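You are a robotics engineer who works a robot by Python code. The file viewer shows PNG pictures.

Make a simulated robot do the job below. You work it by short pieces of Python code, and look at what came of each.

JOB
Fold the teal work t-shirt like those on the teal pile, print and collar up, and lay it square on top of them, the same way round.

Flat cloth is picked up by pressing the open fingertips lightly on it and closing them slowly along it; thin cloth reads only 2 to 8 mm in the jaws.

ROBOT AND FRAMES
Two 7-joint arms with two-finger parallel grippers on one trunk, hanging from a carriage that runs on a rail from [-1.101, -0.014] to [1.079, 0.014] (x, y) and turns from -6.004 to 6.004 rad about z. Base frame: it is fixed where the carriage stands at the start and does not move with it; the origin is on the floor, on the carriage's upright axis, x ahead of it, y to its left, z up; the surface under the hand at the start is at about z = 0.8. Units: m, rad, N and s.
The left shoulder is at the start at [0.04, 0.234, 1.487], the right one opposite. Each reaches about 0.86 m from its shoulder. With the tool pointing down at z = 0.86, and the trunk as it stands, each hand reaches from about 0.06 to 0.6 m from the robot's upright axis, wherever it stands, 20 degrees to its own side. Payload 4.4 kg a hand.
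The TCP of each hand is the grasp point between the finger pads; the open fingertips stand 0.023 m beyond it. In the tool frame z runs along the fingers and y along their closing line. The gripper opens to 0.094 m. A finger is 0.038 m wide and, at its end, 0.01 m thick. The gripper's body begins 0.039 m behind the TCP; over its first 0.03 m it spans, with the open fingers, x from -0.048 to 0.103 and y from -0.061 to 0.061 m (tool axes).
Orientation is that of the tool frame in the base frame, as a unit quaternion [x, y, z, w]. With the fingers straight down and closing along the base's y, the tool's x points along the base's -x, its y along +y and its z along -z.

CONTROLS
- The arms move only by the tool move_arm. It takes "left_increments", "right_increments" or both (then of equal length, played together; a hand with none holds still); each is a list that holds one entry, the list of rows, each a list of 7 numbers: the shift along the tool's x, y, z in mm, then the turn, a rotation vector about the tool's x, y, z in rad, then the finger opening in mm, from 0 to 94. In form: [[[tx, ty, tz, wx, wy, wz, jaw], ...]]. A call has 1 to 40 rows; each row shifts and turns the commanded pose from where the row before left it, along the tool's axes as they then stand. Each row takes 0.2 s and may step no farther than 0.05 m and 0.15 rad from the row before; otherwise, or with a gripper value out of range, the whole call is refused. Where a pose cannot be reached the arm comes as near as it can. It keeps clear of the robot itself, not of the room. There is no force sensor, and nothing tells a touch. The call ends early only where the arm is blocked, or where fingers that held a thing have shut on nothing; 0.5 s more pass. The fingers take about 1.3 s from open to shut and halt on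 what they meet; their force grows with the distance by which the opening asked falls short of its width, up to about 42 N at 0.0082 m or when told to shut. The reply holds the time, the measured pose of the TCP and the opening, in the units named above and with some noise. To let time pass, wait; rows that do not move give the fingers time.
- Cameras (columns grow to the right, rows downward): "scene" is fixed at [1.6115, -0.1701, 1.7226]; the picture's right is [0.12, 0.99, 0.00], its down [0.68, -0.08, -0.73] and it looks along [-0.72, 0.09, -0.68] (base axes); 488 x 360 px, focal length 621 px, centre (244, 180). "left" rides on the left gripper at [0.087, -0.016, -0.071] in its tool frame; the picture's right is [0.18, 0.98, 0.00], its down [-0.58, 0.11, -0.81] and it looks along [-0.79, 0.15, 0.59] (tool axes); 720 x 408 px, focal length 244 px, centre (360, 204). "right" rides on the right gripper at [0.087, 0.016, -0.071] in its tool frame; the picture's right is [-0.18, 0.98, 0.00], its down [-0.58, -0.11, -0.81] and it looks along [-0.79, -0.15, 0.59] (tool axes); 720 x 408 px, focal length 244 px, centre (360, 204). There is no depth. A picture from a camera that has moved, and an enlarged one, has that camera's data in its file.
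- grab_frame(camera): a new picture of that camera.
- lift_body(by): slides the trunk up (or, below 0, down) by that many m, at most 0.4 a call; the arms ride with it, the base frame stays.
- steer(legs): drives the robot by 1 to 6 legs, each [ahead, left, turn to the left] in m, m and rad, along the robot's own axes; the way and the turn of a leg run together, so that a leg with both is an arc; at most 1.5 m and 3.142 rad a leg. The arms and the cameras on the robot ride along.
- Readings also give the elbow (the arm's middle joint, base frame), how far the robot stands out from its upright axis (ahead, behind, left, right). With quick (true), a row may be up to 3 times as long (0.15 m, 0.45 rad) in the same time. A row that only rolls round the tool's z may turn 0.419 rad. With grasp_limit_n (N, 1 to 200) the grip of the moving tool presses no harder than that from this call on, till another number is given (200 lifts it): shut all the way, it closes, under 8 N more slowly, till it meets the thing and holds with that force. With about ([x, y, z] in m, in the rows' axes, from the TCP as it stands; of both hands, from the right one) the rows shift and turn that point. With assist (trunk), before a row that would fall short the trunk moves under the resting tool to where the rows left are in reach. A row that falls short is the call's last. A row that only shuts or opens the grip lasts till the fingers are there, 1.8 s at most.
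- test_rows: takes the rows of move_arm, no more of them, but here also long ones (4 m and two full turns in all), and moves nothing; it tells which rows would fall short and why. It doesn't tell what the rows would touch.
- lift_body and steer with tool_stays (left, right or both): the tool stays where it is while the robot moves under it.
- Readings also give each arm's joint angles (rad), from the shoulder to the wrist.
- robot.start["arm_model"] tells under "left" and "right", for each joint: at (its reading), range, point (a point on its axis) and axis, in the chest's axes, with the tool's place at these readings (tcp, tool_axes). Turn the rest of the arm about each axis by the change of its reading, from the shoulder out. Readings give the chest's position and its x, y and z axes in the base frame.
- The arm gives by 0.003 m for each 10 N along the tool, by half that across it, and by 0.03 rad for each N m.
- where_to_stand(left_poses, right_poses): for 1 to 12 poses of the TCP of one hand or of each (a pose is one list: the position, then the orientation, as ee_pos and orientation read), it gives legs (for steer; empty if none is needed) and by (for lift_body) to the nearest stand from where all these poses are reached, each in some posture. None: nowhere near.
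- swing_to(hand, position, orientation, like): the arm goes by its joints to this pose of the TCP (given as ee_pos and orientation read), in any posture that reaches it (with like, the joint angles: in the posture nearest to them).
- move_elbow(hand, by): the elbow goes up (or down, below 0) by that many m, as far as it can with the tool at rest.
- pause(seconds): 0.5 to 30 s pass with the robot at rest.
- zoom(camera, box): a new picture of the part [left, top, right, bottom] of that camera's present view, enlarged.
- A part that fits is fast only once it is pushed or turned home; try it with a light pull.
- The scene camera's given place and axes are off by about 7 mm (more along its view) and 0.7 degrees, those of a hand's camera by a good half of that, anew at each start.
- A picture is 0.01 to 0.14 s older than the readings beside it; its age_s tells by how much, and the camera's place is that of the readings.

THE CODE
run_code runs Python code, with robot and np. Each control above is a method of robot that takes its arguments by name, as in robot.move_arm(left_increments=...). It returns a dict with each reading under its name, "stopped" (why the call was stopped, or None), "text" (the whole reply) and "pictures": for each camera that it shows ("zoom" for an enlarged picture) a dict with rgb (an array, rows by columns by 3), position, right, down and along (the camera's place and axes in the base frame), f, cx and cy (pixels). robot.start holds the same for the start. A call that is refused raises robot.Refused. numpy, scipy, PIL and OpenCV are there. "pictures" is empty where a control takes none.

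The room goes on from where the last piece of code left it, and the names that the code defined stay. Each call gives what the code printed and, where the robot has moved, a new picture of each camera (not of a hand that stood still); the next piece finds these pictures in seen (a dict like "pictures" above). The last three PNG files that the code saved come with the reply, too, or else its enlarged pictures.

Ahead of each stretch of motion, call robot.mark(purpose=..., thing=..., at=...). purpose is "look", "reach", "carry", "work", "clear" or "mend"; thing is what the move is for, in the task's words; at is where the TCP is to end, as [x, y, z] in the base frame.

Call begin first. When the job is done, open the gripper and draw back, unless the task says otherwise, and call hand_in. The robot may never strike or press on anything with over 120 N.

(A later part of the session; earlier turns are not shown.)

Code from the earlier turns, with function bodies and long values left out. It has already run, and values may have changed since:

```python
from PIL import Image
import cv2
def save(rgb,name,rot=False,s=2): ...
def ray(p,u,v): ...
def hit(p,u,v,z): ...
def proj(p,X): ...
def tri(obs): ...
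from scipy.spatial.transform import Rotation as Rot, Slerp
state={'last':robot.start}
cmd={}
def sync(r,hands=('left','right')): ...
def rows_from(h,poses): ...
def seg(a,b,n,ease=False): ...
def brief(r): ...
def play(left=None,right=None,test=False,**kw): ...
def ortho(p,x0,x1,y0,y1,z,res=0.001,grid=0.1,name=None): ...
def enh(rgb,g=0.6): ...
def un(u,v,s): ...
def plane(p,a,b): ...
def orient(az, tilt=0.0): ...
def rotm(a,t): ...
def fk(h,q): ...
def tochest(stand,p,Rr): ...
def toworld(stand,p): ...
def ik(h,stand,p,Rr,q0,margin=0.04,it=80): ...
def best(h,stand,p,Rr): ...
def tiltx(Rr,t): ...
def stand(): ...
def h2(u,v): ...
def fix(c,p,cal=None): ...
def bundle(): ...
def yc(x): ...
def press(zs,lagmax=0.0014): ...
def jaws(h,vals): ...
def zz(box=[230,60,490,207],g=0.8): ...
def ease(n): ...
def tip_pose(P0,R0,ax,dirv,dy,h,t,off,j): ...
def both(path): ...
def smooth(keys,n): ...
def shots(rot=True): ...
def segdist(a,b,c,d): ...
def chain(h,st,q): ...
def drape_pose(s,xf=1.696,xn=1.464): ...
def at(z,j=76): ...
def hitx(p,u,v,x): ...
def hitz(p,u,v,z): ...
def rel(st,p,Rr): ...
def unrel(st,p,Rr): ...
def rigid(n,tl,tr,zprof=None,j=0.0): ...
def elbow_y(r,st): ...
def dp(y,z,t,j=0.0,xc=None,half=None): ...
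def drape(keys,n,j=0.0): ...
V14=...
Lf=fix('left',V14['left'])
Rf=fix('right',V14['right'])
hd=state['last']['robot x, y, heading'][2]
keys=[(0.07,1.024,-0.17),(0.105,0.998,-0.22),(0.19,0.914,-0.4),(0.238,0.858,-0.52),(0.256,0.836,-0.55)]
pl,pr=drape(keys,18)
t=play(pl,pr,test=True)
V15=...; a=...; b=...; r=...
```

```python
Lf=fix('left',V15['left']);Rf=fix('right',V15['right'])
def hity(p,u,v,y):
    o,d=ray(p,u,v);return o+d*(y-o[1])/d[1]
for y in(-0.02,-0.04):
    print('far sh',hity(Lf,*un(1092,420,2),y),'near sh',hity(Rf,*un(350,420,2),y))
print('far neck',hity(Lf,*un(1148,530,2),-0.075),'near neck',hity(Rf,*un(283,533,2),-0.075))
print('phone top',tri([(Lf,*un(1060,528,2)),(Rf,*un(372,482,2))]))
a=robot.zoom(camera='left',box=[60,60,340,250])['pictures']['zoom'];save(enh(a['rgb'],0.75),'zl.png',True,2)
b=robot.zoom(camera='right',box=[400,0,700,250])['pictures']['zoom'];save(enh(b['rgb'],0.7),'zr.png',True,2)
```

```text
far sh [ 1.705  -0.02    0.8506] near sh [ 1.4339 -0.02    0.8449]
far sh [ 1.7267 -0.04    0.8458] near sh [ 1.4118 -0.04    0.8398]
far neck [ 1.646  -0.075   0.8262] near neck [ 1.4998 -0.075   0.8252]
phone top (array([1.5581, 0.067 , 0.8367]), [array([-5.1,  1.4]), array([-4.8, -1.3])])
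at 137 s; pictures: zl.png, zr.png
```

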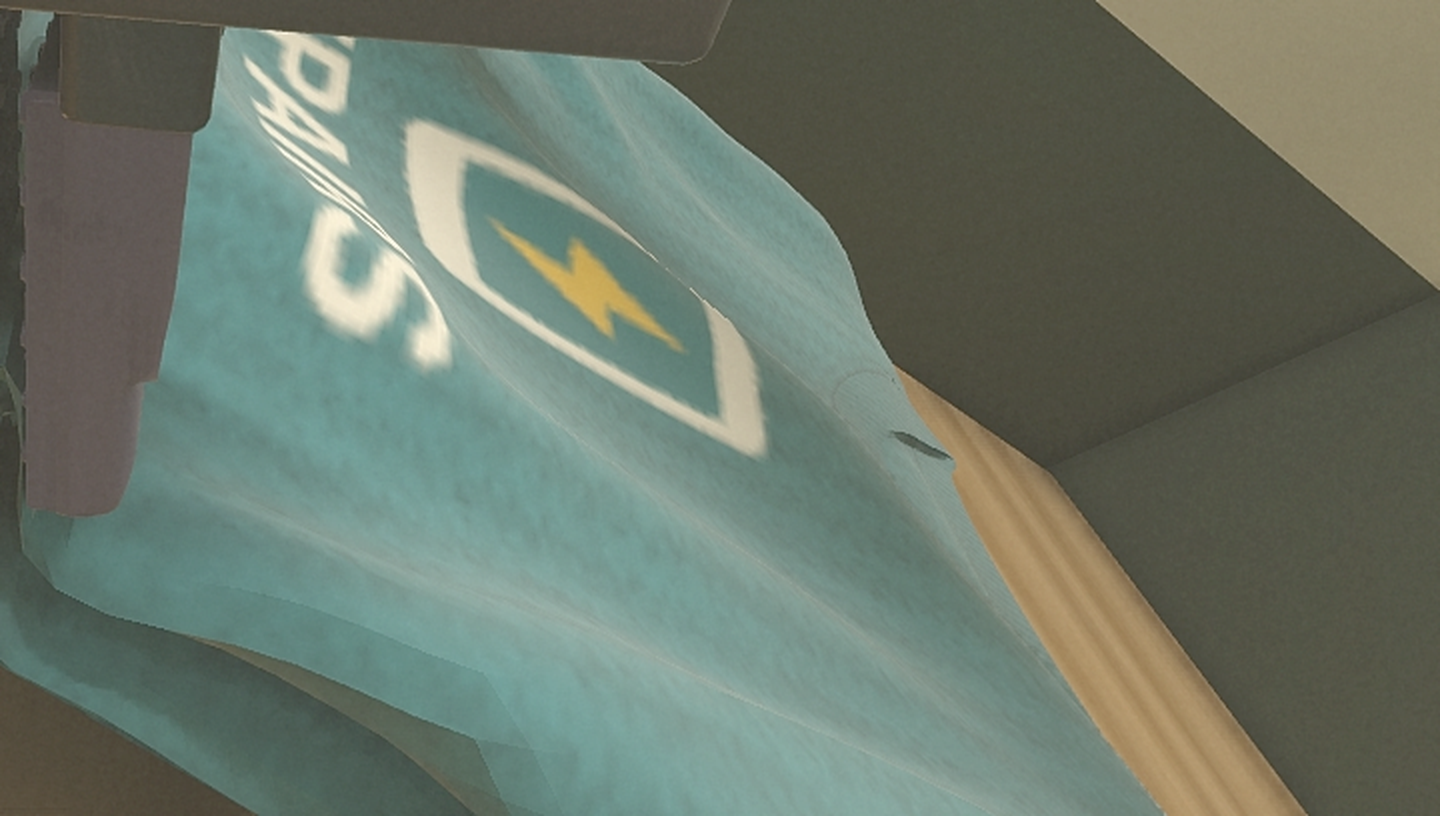

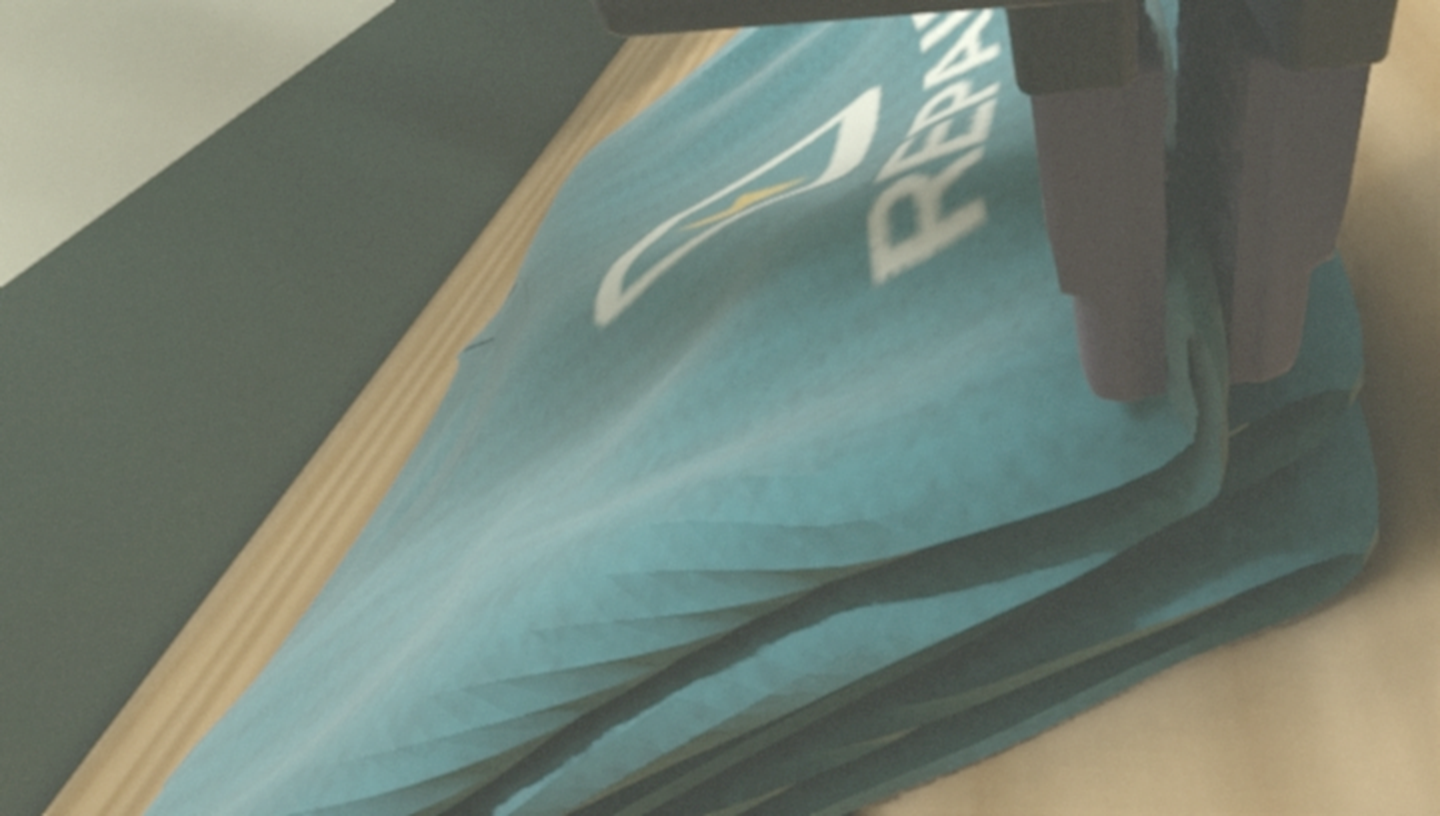

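```python
robot.mark(purpose='clear',thing='folded teal t-shirt on the pile',at=[1.68,0.15,1.07])
ks=[(0.259,0.836,-0.55,8),(0.259,0.838,-0.55,16),(0.26,0.841,-0.55,24),(0.262,0.845,-0.55,30),(0.268,0.856,-0.54,32),(0.277,0.874,-0.5,34),(0.28,0.90,-0.42,40)]
P_=[dp(*k) for k in ks];pl=[p[0] for p in P_];pr=[p[1] for p in P_]
pl+=seg(pl[-1],([1.39,0.16,1.08],orient(np.pi),94),8,True);pr+=seg(pr[-1],([1.68,0.14,1.06],orient(0),94),8,True)
t=play(pl,pr,test=True)
if 'every row is in reach' in t['text']:
    r=play(pl,pr);brief(r);V16=shots()
    a=ortho(fix('left',V16['left']),1.36,1.80,-0.17,0.36,0.835,0.0007,0.05);b=ortho(fix('right',V16['right']),1.36,1.80,-0.17,0.36,0.835,0.0007,0.05)
    Image.fromarray(np.hstack([a,b])).save('s.png')
```

```text
every row is in reach
t 140.2 stopped None
left [1.3906, 0.1602, 1.0785] [-0.002, 1.0, 0.001, -0.001] open 0.0937 elbow [1.245, 0.449, 1.198] q [1.497, 0.031, -1.454, 1.96, 1.546, -1.707, 1.203]
right [1.6803, 0.1409, 1.0594] [1.0, 0.002, 0.001, 0.0] open 0.0941 elbow [1.632, -0.181, 1.184] q [1.389, 0.918, -1.319, 1.733, 1.478, -1.695, -1.625]
base [1.0768, 0.0148, 0.725] chest [1.076, 0.0137, 1.2218] out [0.62, 0.09, 0.3, 0.59]
at 140 s; pictures: scene, right, left, l.png, r.png, s.png
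```

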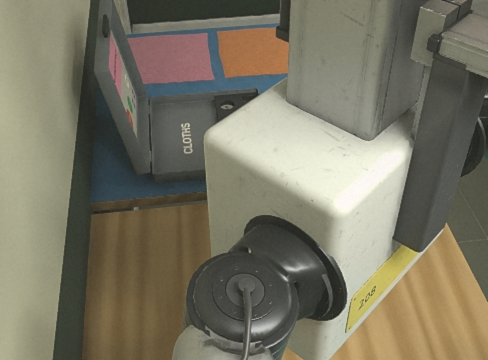

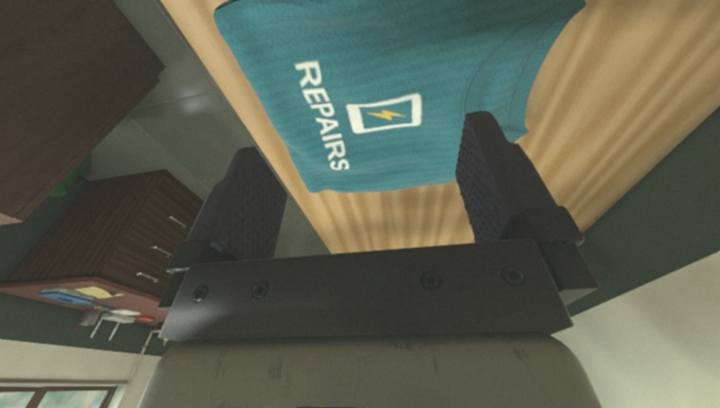

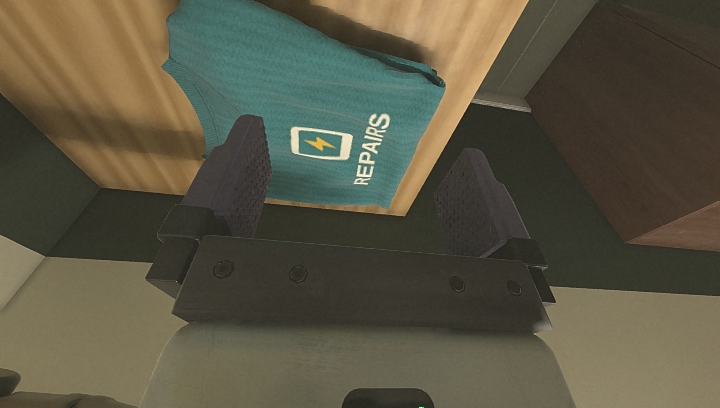

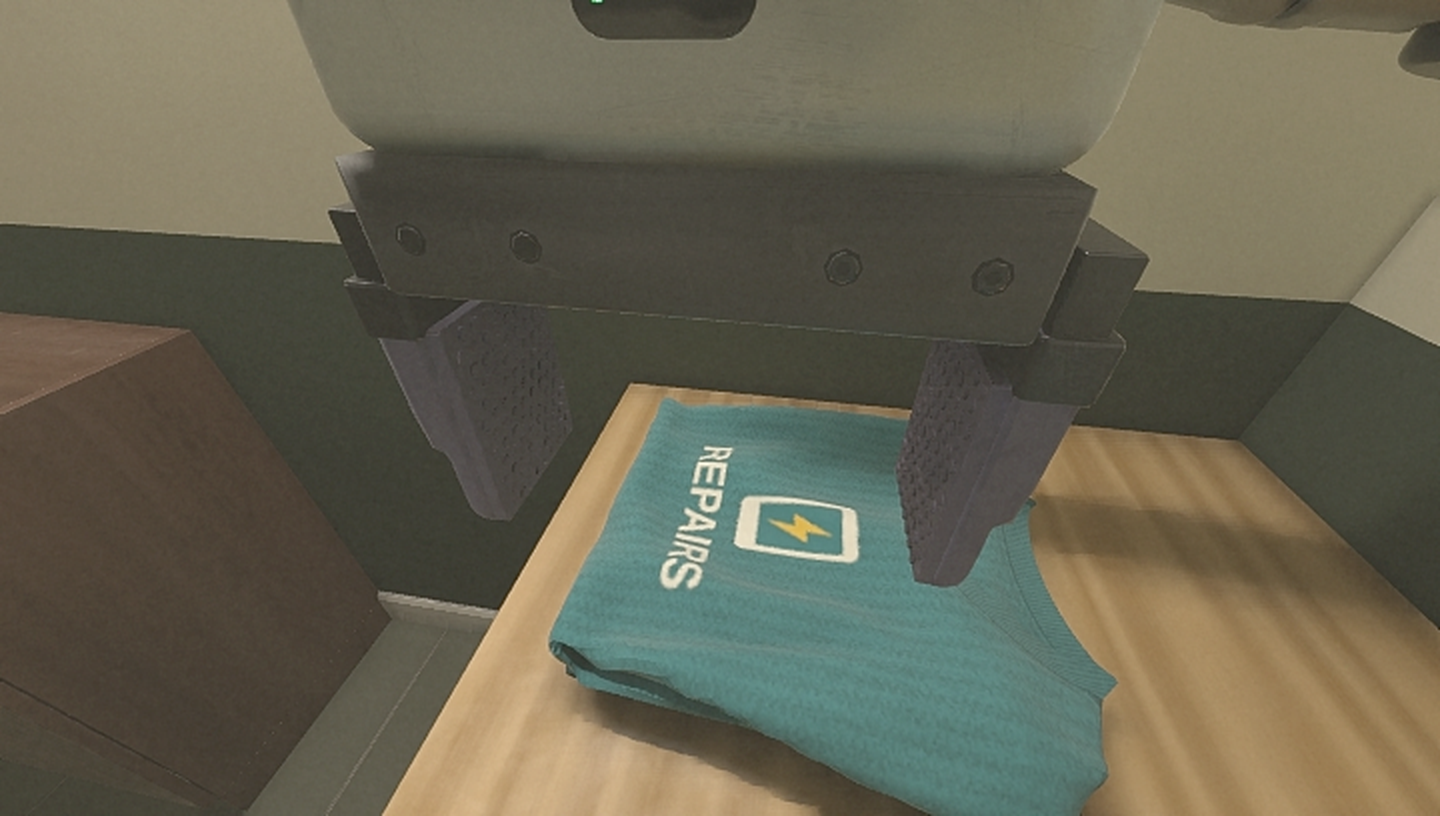

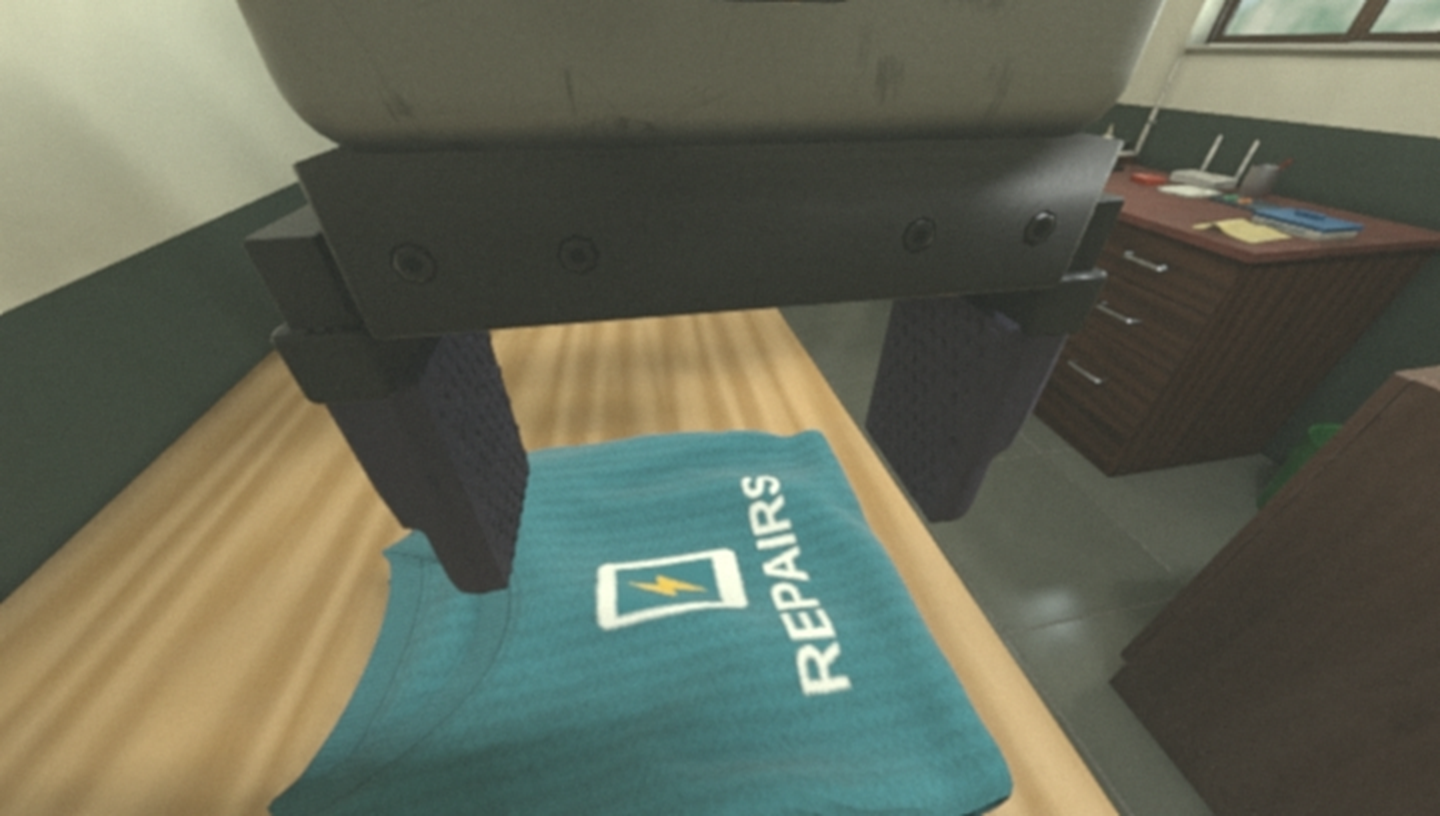

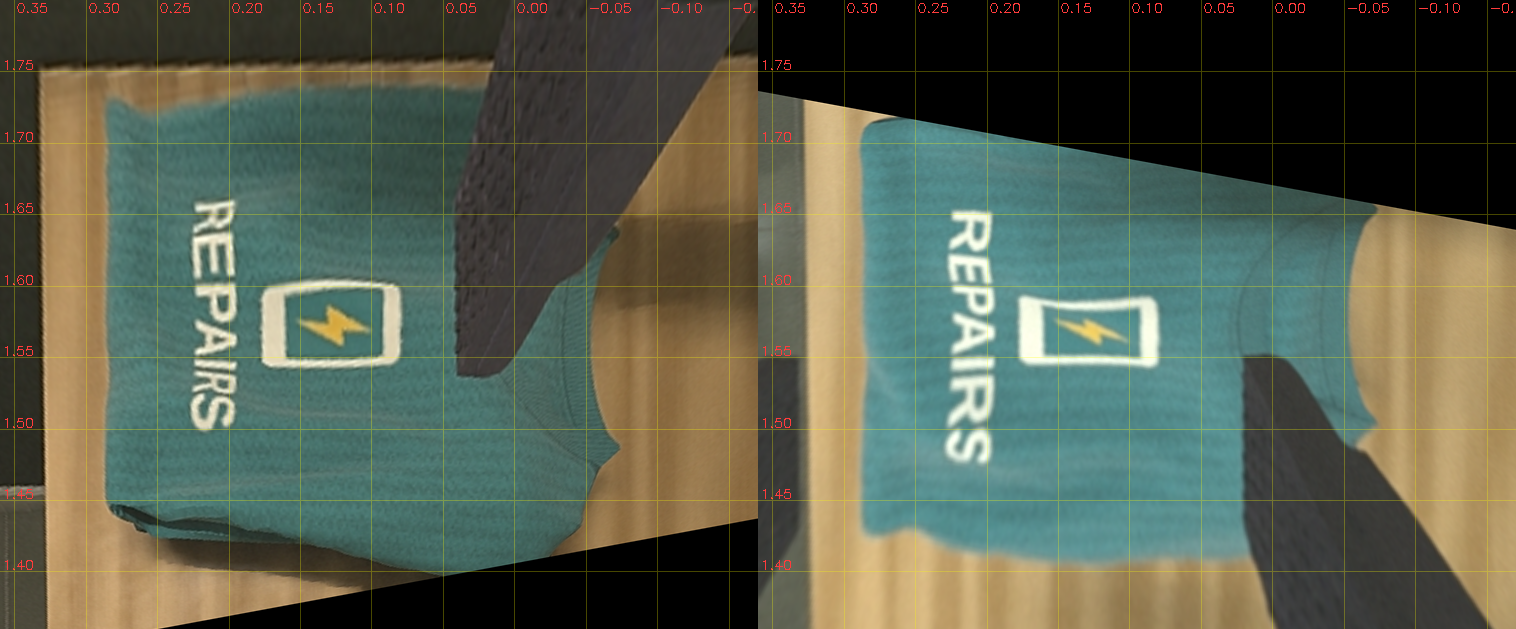

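```python
robot.mark(purpose='look',thing='side edges of the folded teal t-shirt',at=[1.68,0.07,1.08])
tl=([1.44,0.09,1.09],Rot.from_rotvec([0,0.35,0])*orient(np.pi),94);tr=([1.68,0.08,1.08],Rot.from_rotvec([0,-0.35,0])*orient(0),94)
pl=seg(cmd['left'],tl,5,True);pr=seg(cmd['right'],tr,5,True)
t=play(pl,pr,test=True)
q,e,el=ik('right',stand(),tr[0],tr[1],state['last']['right_joint angles']);print(q,e,el)
if 'every row is in reach' in t['text'] and el[1]>-0.26:
    r=play(pl,pr);brief(r);V17=shots()
    a=ortho(fix('left',V17['left']),1.36,1.80,-0.17,0.36,0.83,0.0007,0.05);b=ortho(fix('right',V17['right']),1.36,1.80,-0.17,0.36,0.83,0.0007,0.05)
    Image.fromarray(np.hstack([a,b])).save('s.png')
```

```text
every row is in reach
[ 1.4278  1.1024 -1.3632  2.0387  1.1976 -1.6934 -1.5275] 2.1573993993424376e-06 [ 1.62   -0.2455  1.2002]
t 141.7 stopped None
left [1.4401, 0.0905, 1.0885] [0.001, 0.985, 0.001, -0.175] open 0.0937 elbow [1.3, 0.3521, 1.247] q [1.646, -0.267, -1.583, 1.482, 1.946, -1.726, 1.044]
right [1.6801, 0.0804, 1.079] [0.985, 0.001, 0.172, 0.001] open 0.0941 elbow [1.62, -0.245, 1.198] q [1.421, 1.096, -1.354, 2.032, 1.199, -1.7, -1.536]
base [1.0768, 0.0148, 0.725] chest [1.0758, 0.0138, 1.2208] out [0.55, 0.09, 0.3, 0.63]
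at 142 s; pictures: scene, right, left, l.png, r.png, s.png
```

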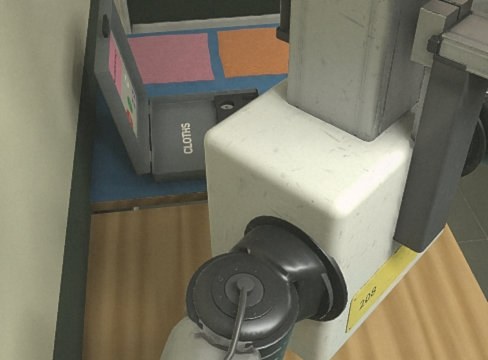

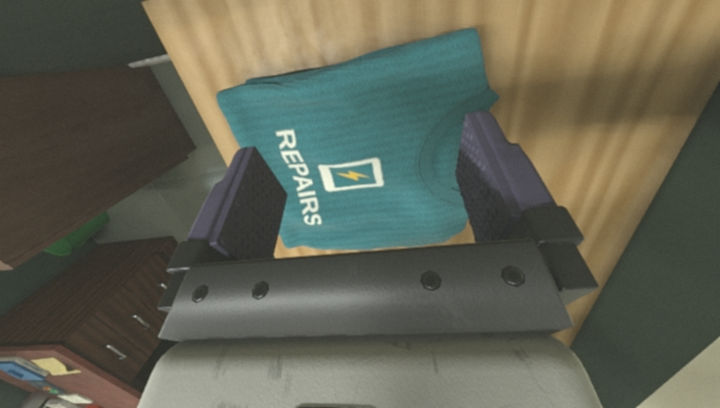

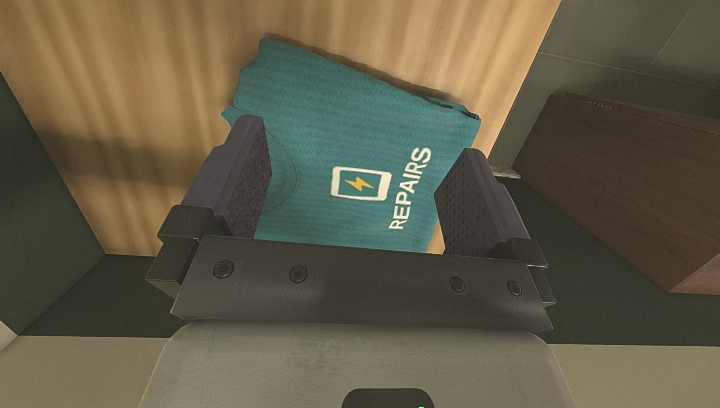

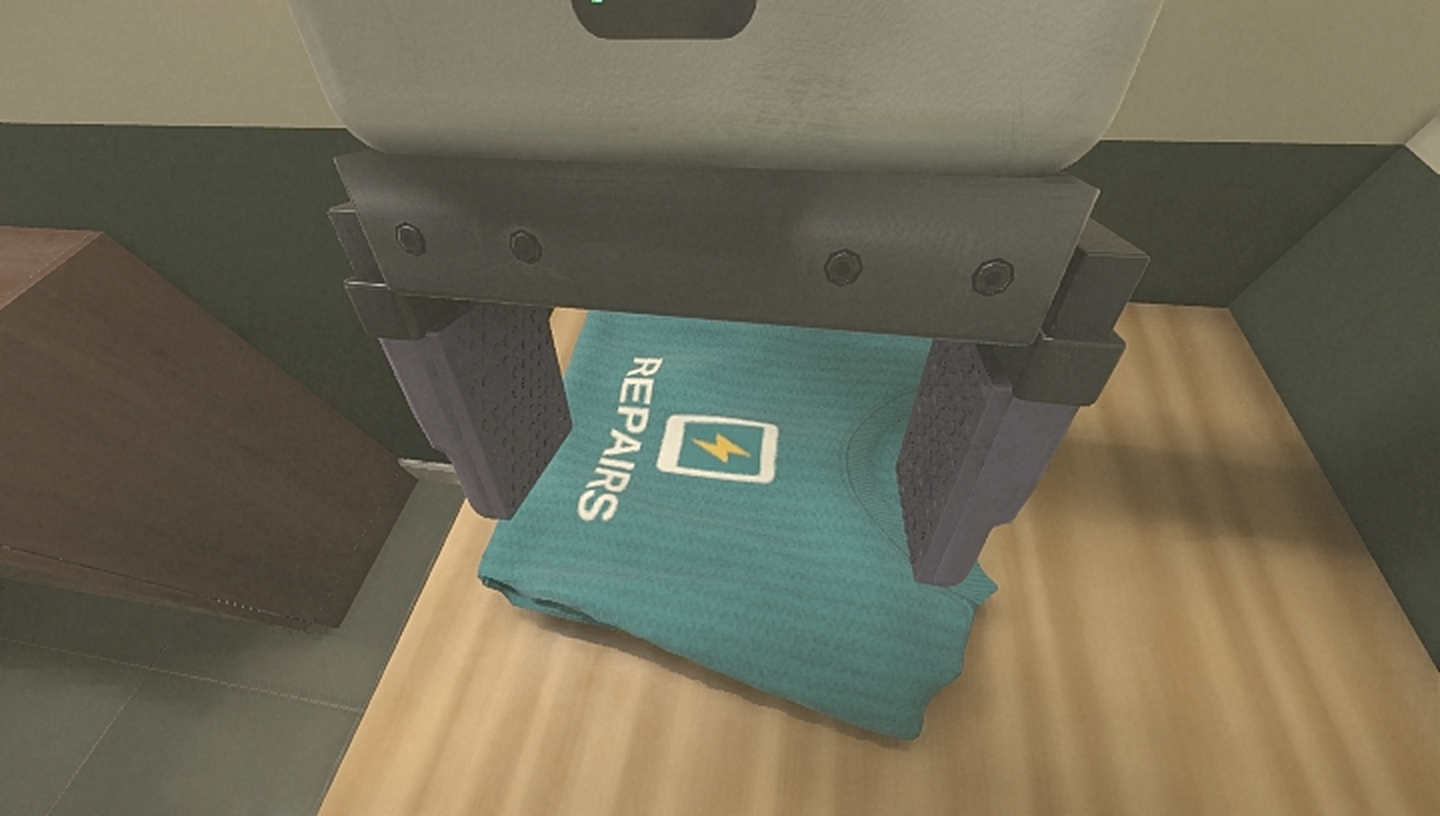

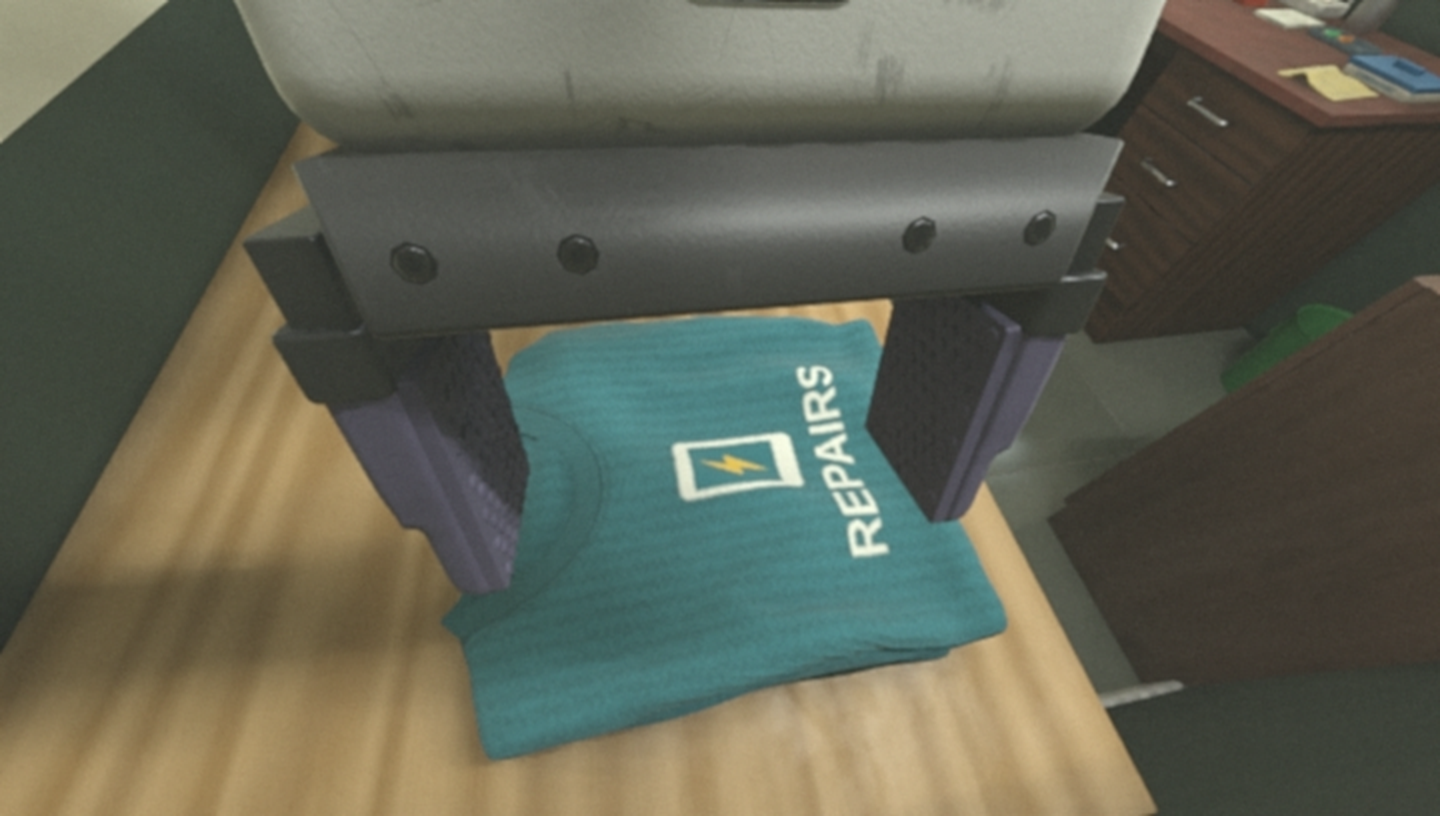

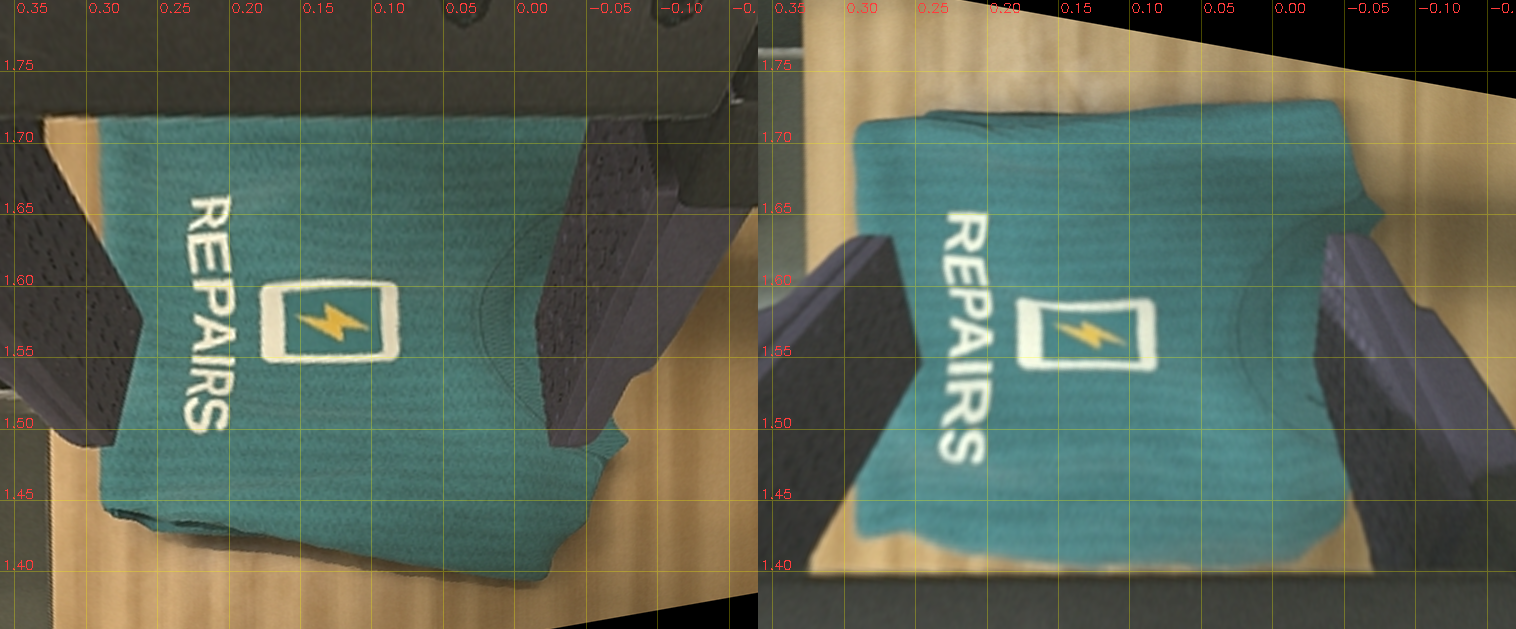

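```python
ZL17=robot.zoom(camera='left',box=[195,10,375,135])['pictures']['zoom'];save(enh(ZL17['rgb'],0.7),'zl.png',True,1.6)
print('corner',tri([(fix('left',V17['left']),*un(962,672,2)),(fix('left',V16['left']),*un(1108,775,2))]))
robot.mark(purpose='mend',thing='near shoulder fold of the teal t-shirt',at=[1.41,0.01,0.835])
r=robot.lift_body(by=0.36,tool_stays='right');sync(r);brief(r)
def side(a): return Rot.from_rotvec([0,-a,0])*orient(-np.pi/2)
tr=([1.345,0.0,0.875],side(0.87),50)
mid=([1.45,0.03,1.02],Slerp([0,1],Rot.concatenate([cmd['right'][1],tr[1]]))(0.55),70)
pr=seg(cmd['right'],mid,8)+seg(mid,tr,8)
t=play(None,pr,test=True)
q=r['right_joint angles']
for p in pr[::3]:
    q,e,el=ik('right',stand(),p[0],p[1],q);print(q.round(2),round(e,4),el)
```

```text
corner (array([ 1.4366, -0.0525,  0.8246]), [array([0. , 0.1]), array([-0.1, -0.1])])
t 147.4 stopped None
left [1.4403, 0.09, 1.4487] [0.001, 0.985, 0.0, -0.174] open 0.0937 elbow [1.3, 0.352, 1.607] q [1.648, -0.267, -1.585, 1.484, 1.948, -1.724, 1.044]
right [1.6805, 0.0801, 1.0787] [0.985, 0.002, 0.173, 0.001] open 0.0941 elbow [1.591, -0.191, 1.41] q [0.897, 0.846, -1.609, 1.529, 0.695, -1.059, -1.395]
base [1.0768, 0.0148, 0.725] chest [1.0759, 0.0135, 1.5807] out [0.55, 0.09, 0.3, 0.57]
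every row is in reach
[ 0.84  0.87 -1.6   1.62  0.58 -1.08 -1.19] 0.0 [ 1.5846 -0.2035  1.4016]
[ 0.63  0.86 -1.55  1.81  0.22 -1.2  -0.64] 0.0001 [ 1.5542 -0.2294  1.3648]
[ 0.4   0.79 -1.53  1.88 -0.11 -1.39 -0.19] 0.0 [ 1.508  -0.2417  1.3178]
[ 0.23  0.66 -1.5   1.75 -0.34 -1.46  0.16] 0.0 [ 1.4537 -0.2394  1.2751]
[ 0.11  0.51 -1.46  1.5  -0.51 -1.46  0.49] 0.0 [ 1.3954 -0.2256  1.2414]
[ 0.02  0.33 -1.42  1.18 -0.64 -1.43  0.85] 0.0 [ 1.3309 -0.1968  1.2165]
at 147 s; pictures: scene, left, zl.png
```

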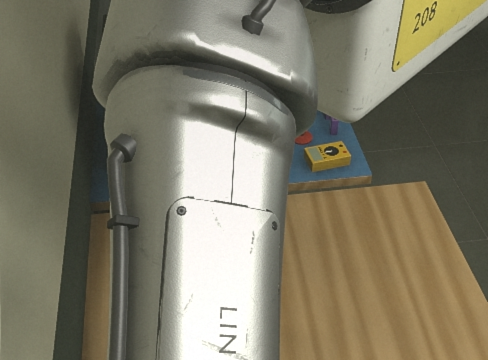

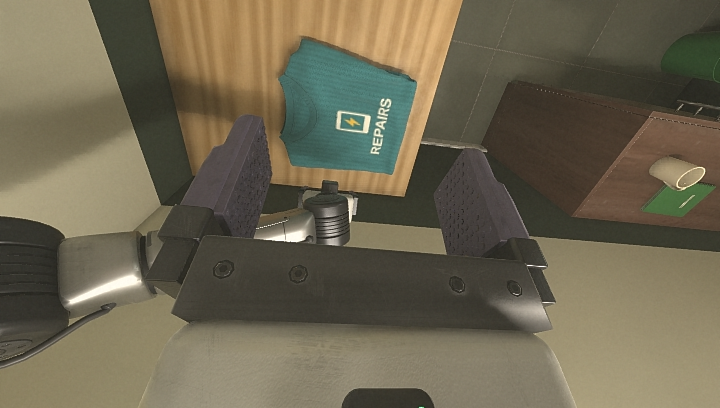

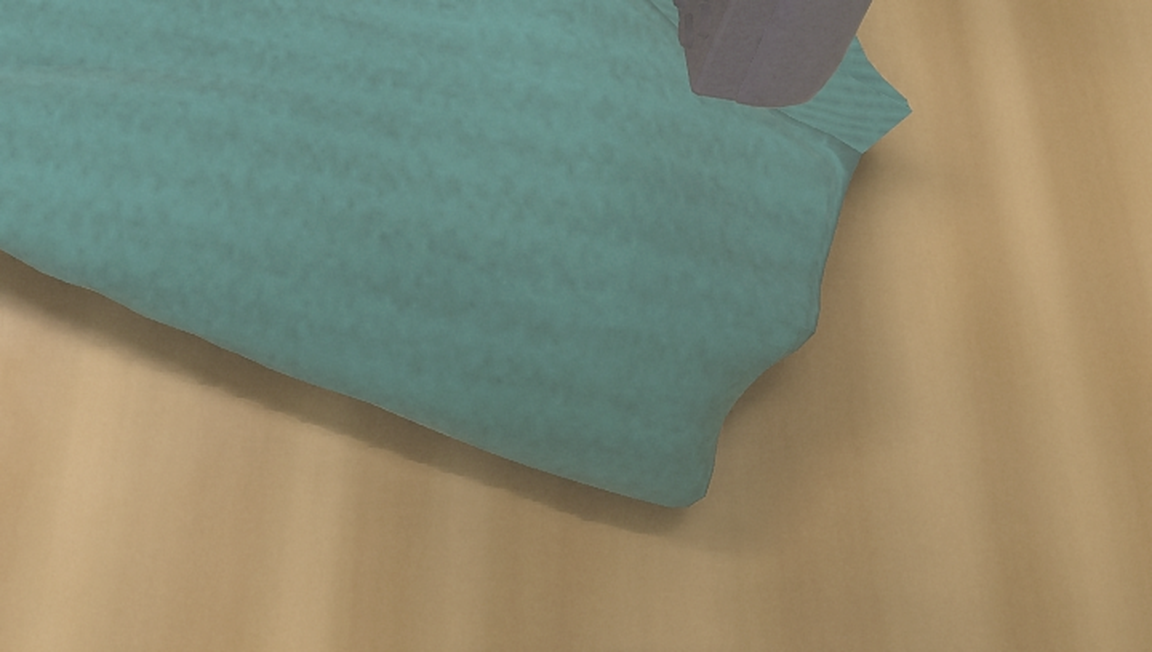

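```python
def top(name='o.png',z=0.83):
    Z=robot.zoom(camera='left',box=[220,25,490,185])['pictures']['zoom']
    im=ortho(fix('left',Z),1.34,1.78,-0.14,0.34,z,0.0005,0.05)
    x1,y1,res=1.78,0.34,0.0005
    P_=np.array([[1.439,0.279],[1.711,0.279],[1.715,-0.043],[1.65,-0.078],[1.509,-0.08],[1.44,-0.044]])
    cv2.polylines(im,[np.c_[(y1-P_[:,1])/res,(x1-P_[:,0])/res].astype(np.int32)],True,(255,0,255),1)
    Image.fromarray(im).save(name);return Z
T0=top('o.png')
r=play(None,pr);brief(r)
V18=robot.grab_frame(camera='right')['pictures']['right'];save(enh(V18['rgb'],0.7),'r.png',True,2)
```

```text
t 151.1 stopped None
left [1.4404, 0.0899, 1.4491] [0.001, 0.985, 0.0, -0.174] open 0.0937 elbow [1.3, 0.352, 1.608] q [1.648, -0.267, -1.585, 1.484, 1.946, -1.724, 1.042]
right [1.3448, 0.001, 0.8749] [0.641, -0.641, 0.298, -0.298] open 0.0502 elbow [1.329, -0.196, 1.217] q [0.017, 0.325, -1.412, 1.171, -0.648, -1.429, 0.845]
base [1.0768, 0.0148, 0.725] chest [1.076, 0.0134, 1.5813] out [0.46, 0.09, 0.3, 0.4]
at 151 s; pictures: scene, right, o.png, r.png
```

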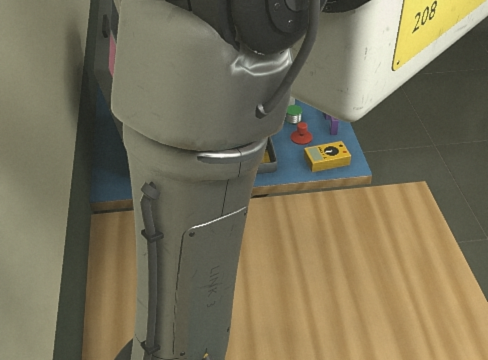

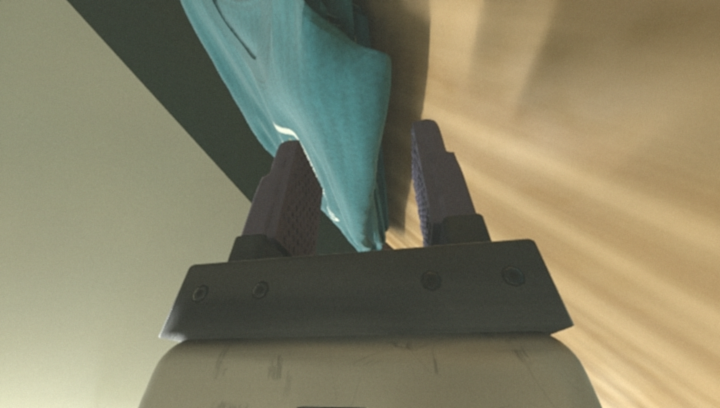

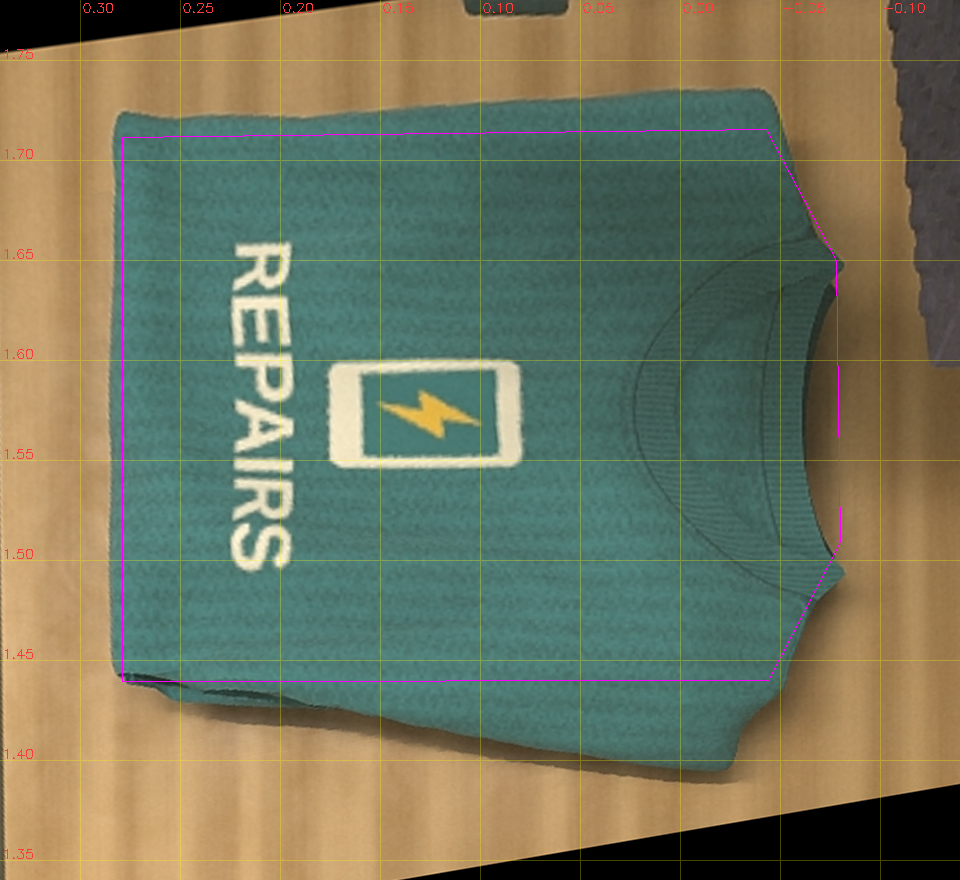

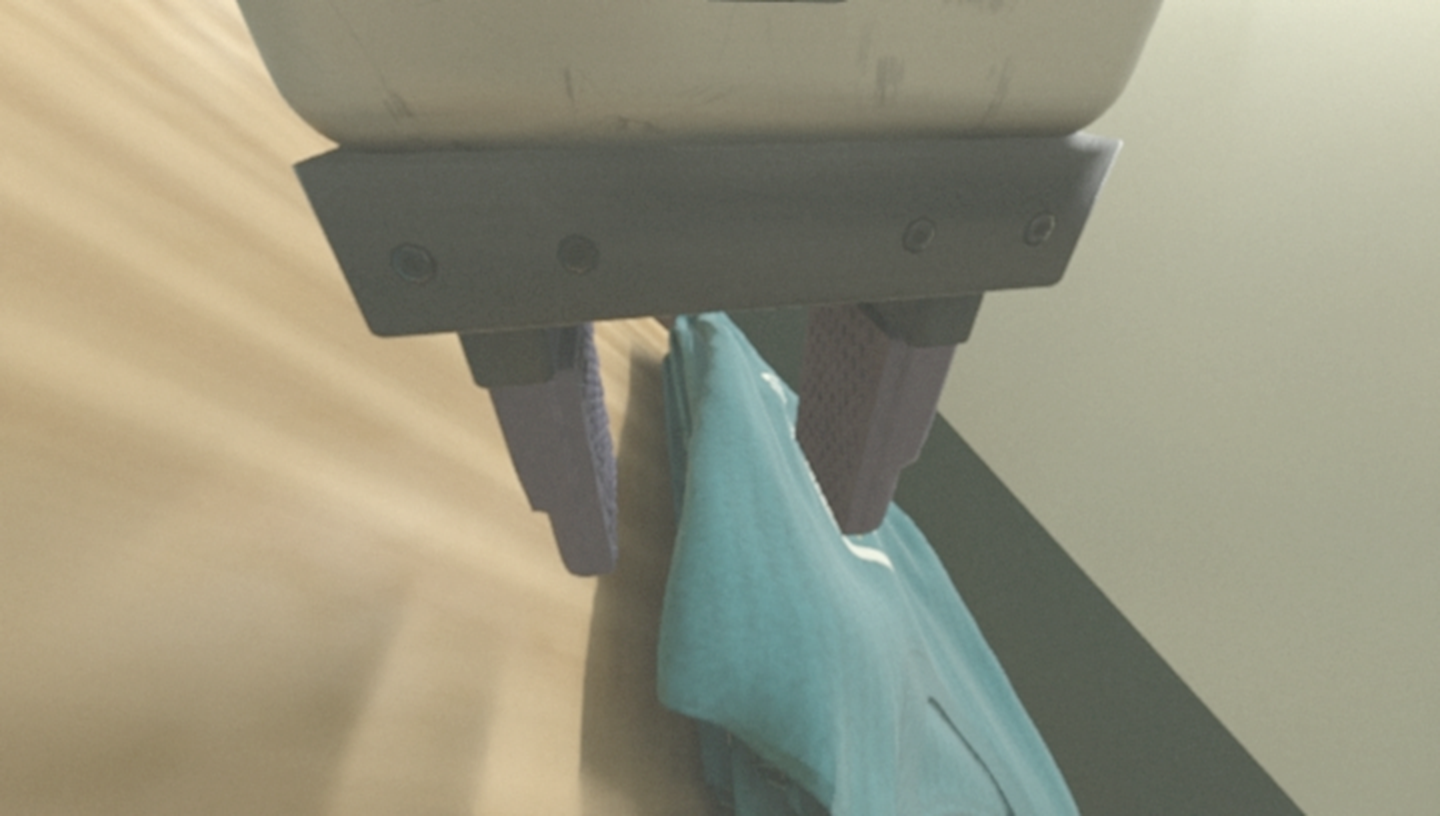

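```python
def vertmap(p,y,x0,x1,z0,z1,res=0.0002,grid=0.01):
    xs=np.arange(x0,x1,res);zs=np.arange(z1,z0,-res);Z,X=np.meshgrid(zs,xs,indexing='ij')
    d=np.stack([X,np.full_like(X,y),Z],-1)-np.array(p['position']);a=d@np.array(p['along'])
    u=p['cx']+p['f']*(d@np.array(p['right']))/a;v=p['cy']+p['f']*(d@np.array(p['down']))/a;u[a<=0]=-10
    im=cv2.remap(enh(np.ascontiguousarray(p['rgb']),0.75),(u-0.5).astype(np.float32),(v-0.5).astype(np.float32),cv2.INTER_CUBIC);ov=im.copy()
    for x in np.arange(np.ceil(x0/grid)*grid,x1,grid):
        j=int(round((x-x0)/res));cv2.line(ov,(j,0),(j,im.shape[0]),(255,255,0),1)
        for I in(im,ov):cv2.putText(I,'%.2f'%x,(j+2,12),0,0.4,(255,60,60),1)
    for z in np.arange(np.ceil(z0/grid)*grid,z1,grid):
        i=int(round((z1-z)/res));cv2.line(ov,(0,i),(im.shape[1],i),(255,255,0),1)
        for I in(im,ov):cv2.putText(I,'%.2f'%z,(2,i-2),0,0.4,(255,60,60),1)
    return cv2.addWeighted(im,0.8,ov,0.2,0)
Rf=fix('right',V18)
print('corner',tri([(Rf,*un(661,702,2)),(fix('left',V17['left']),*un(915,739,2))]))
ZR18=robot.zoom(camera='right',box=[230,0,450,125])['pictures']['zoom']
Image.fromarray(vertmap(fix('right',ZR18),-0.025,1.33,1.53,0.76,0.90,0.00017)).save('v.png')
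save(enh(ZR18['rgb'],0.6),'zr.png',True,2)
```

```text
corner (array([ 1.3939, -0.0231,  0.8098]), [array([-3.5, -4.4]), array([ 1.9, -1.4])])
at 151 s; pictures: v.png, zr.png
```

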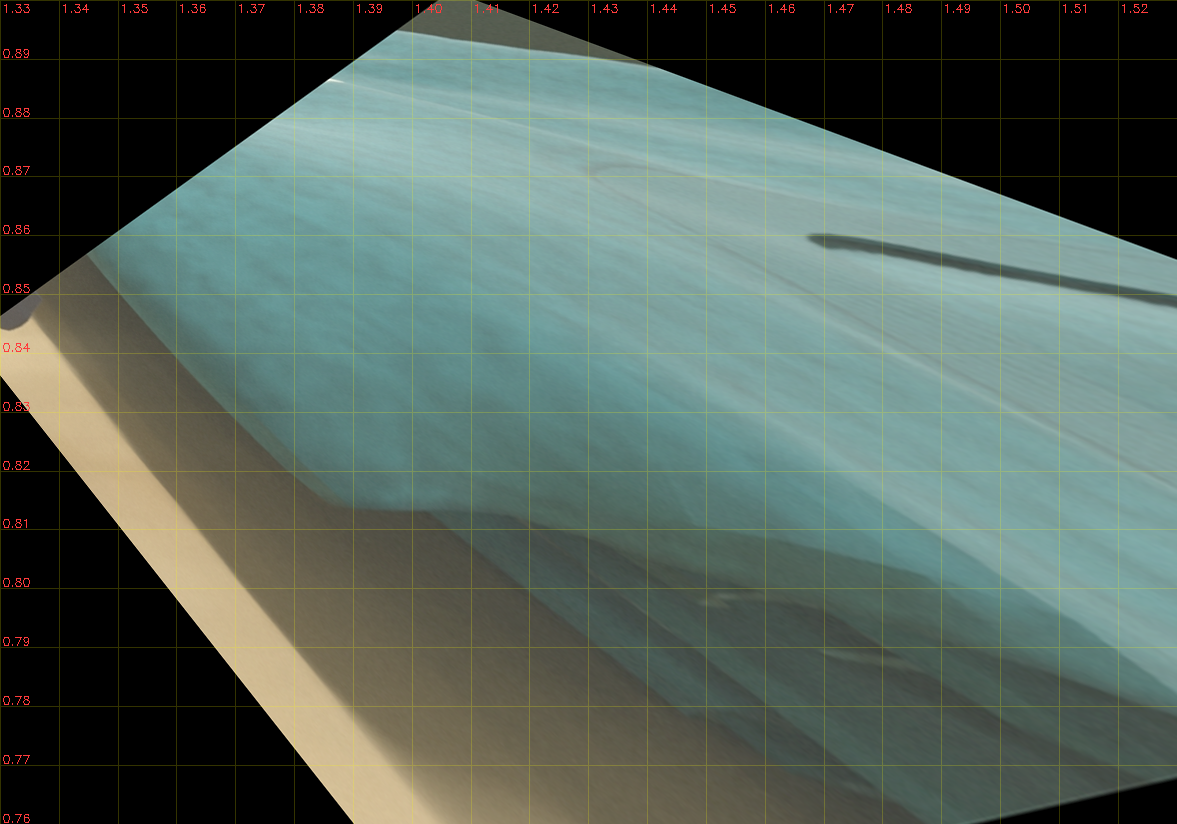

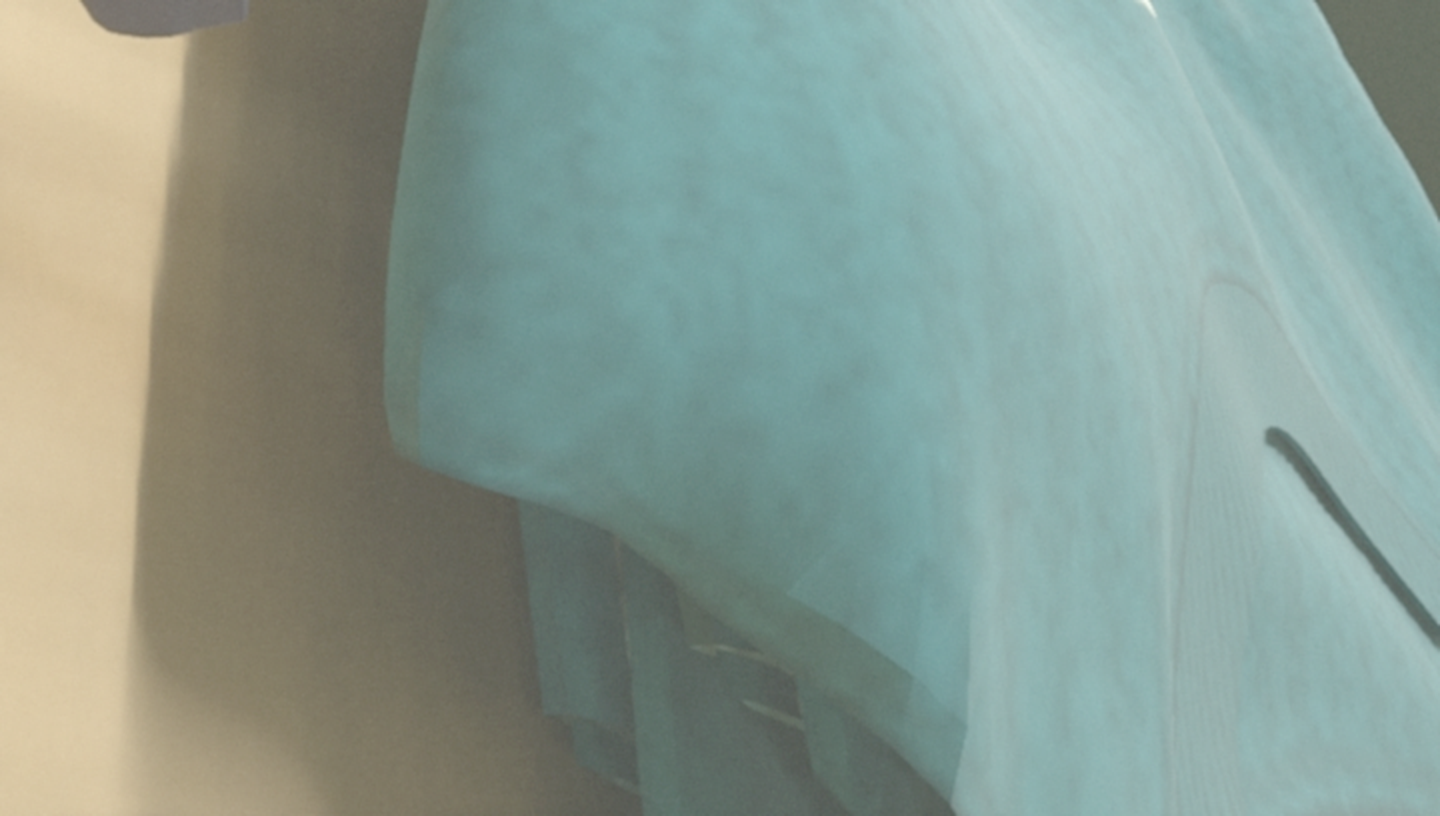

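```python
def tp(x,y,z,a,j,yaw=0.0):
    Rr=Rot.from_euler('z',yaw)*side(a);return (np.array([x,y,z])-Rr.apply([0,0,0.023]),Rr,j)
pr=seg(cmd['right'],tp(1.385,0.003,0.821,1.05,56),4,True)+seg(tp(1.385,0.003,0.821,1.05,56),tp(1.428,0.003,0.8205,1.05,56),4,True)
t=play(None,pr,test=True)
def rshot(y=-0.025):
    p=robot.grab_frame(camera='right')['pictures']['right']
    Z=robot.zoom(camera='right',box=[130,0,530,227])['pictures']['zoom']
    im=Image.fromarray(enh(Z['rgb'],0.65)).rotate(180).resize((1296,734),Image.LANCZOS);im.save('zr.png');return p,Z
if 'every row is in reach' in t['text']:
    r=play(None,pr);brief(r);_=rshot()
```

```text
every row is in reach
t 153.0 stopped None
left [1.4402, 0.0902, 1.449] [0.001, 0.985, 0.0, -0.174] open 0.0937 elbow [1.3, 0.352, 1.608] q [1.648, -0.265, -1.585, 1.484, 1.946, -1.724, 1.042]
right [1.4077, 0.0052, 0.8326] [-0.611, 0.612, -0.356, 0.354] open 0.0551 elbow [1.309, -0.128, 1.209] q [0.098, 0.152, -1.414, 0.654, -0.764, -1.297, 1.052]
base [1.0768, 0.0148, 0.725] chest [1.0758, 0.0135, 1.5813] out [0.46, 0.09, 0.3, 0.34]
at 153 s; pictures: scene, right, zr.png
```

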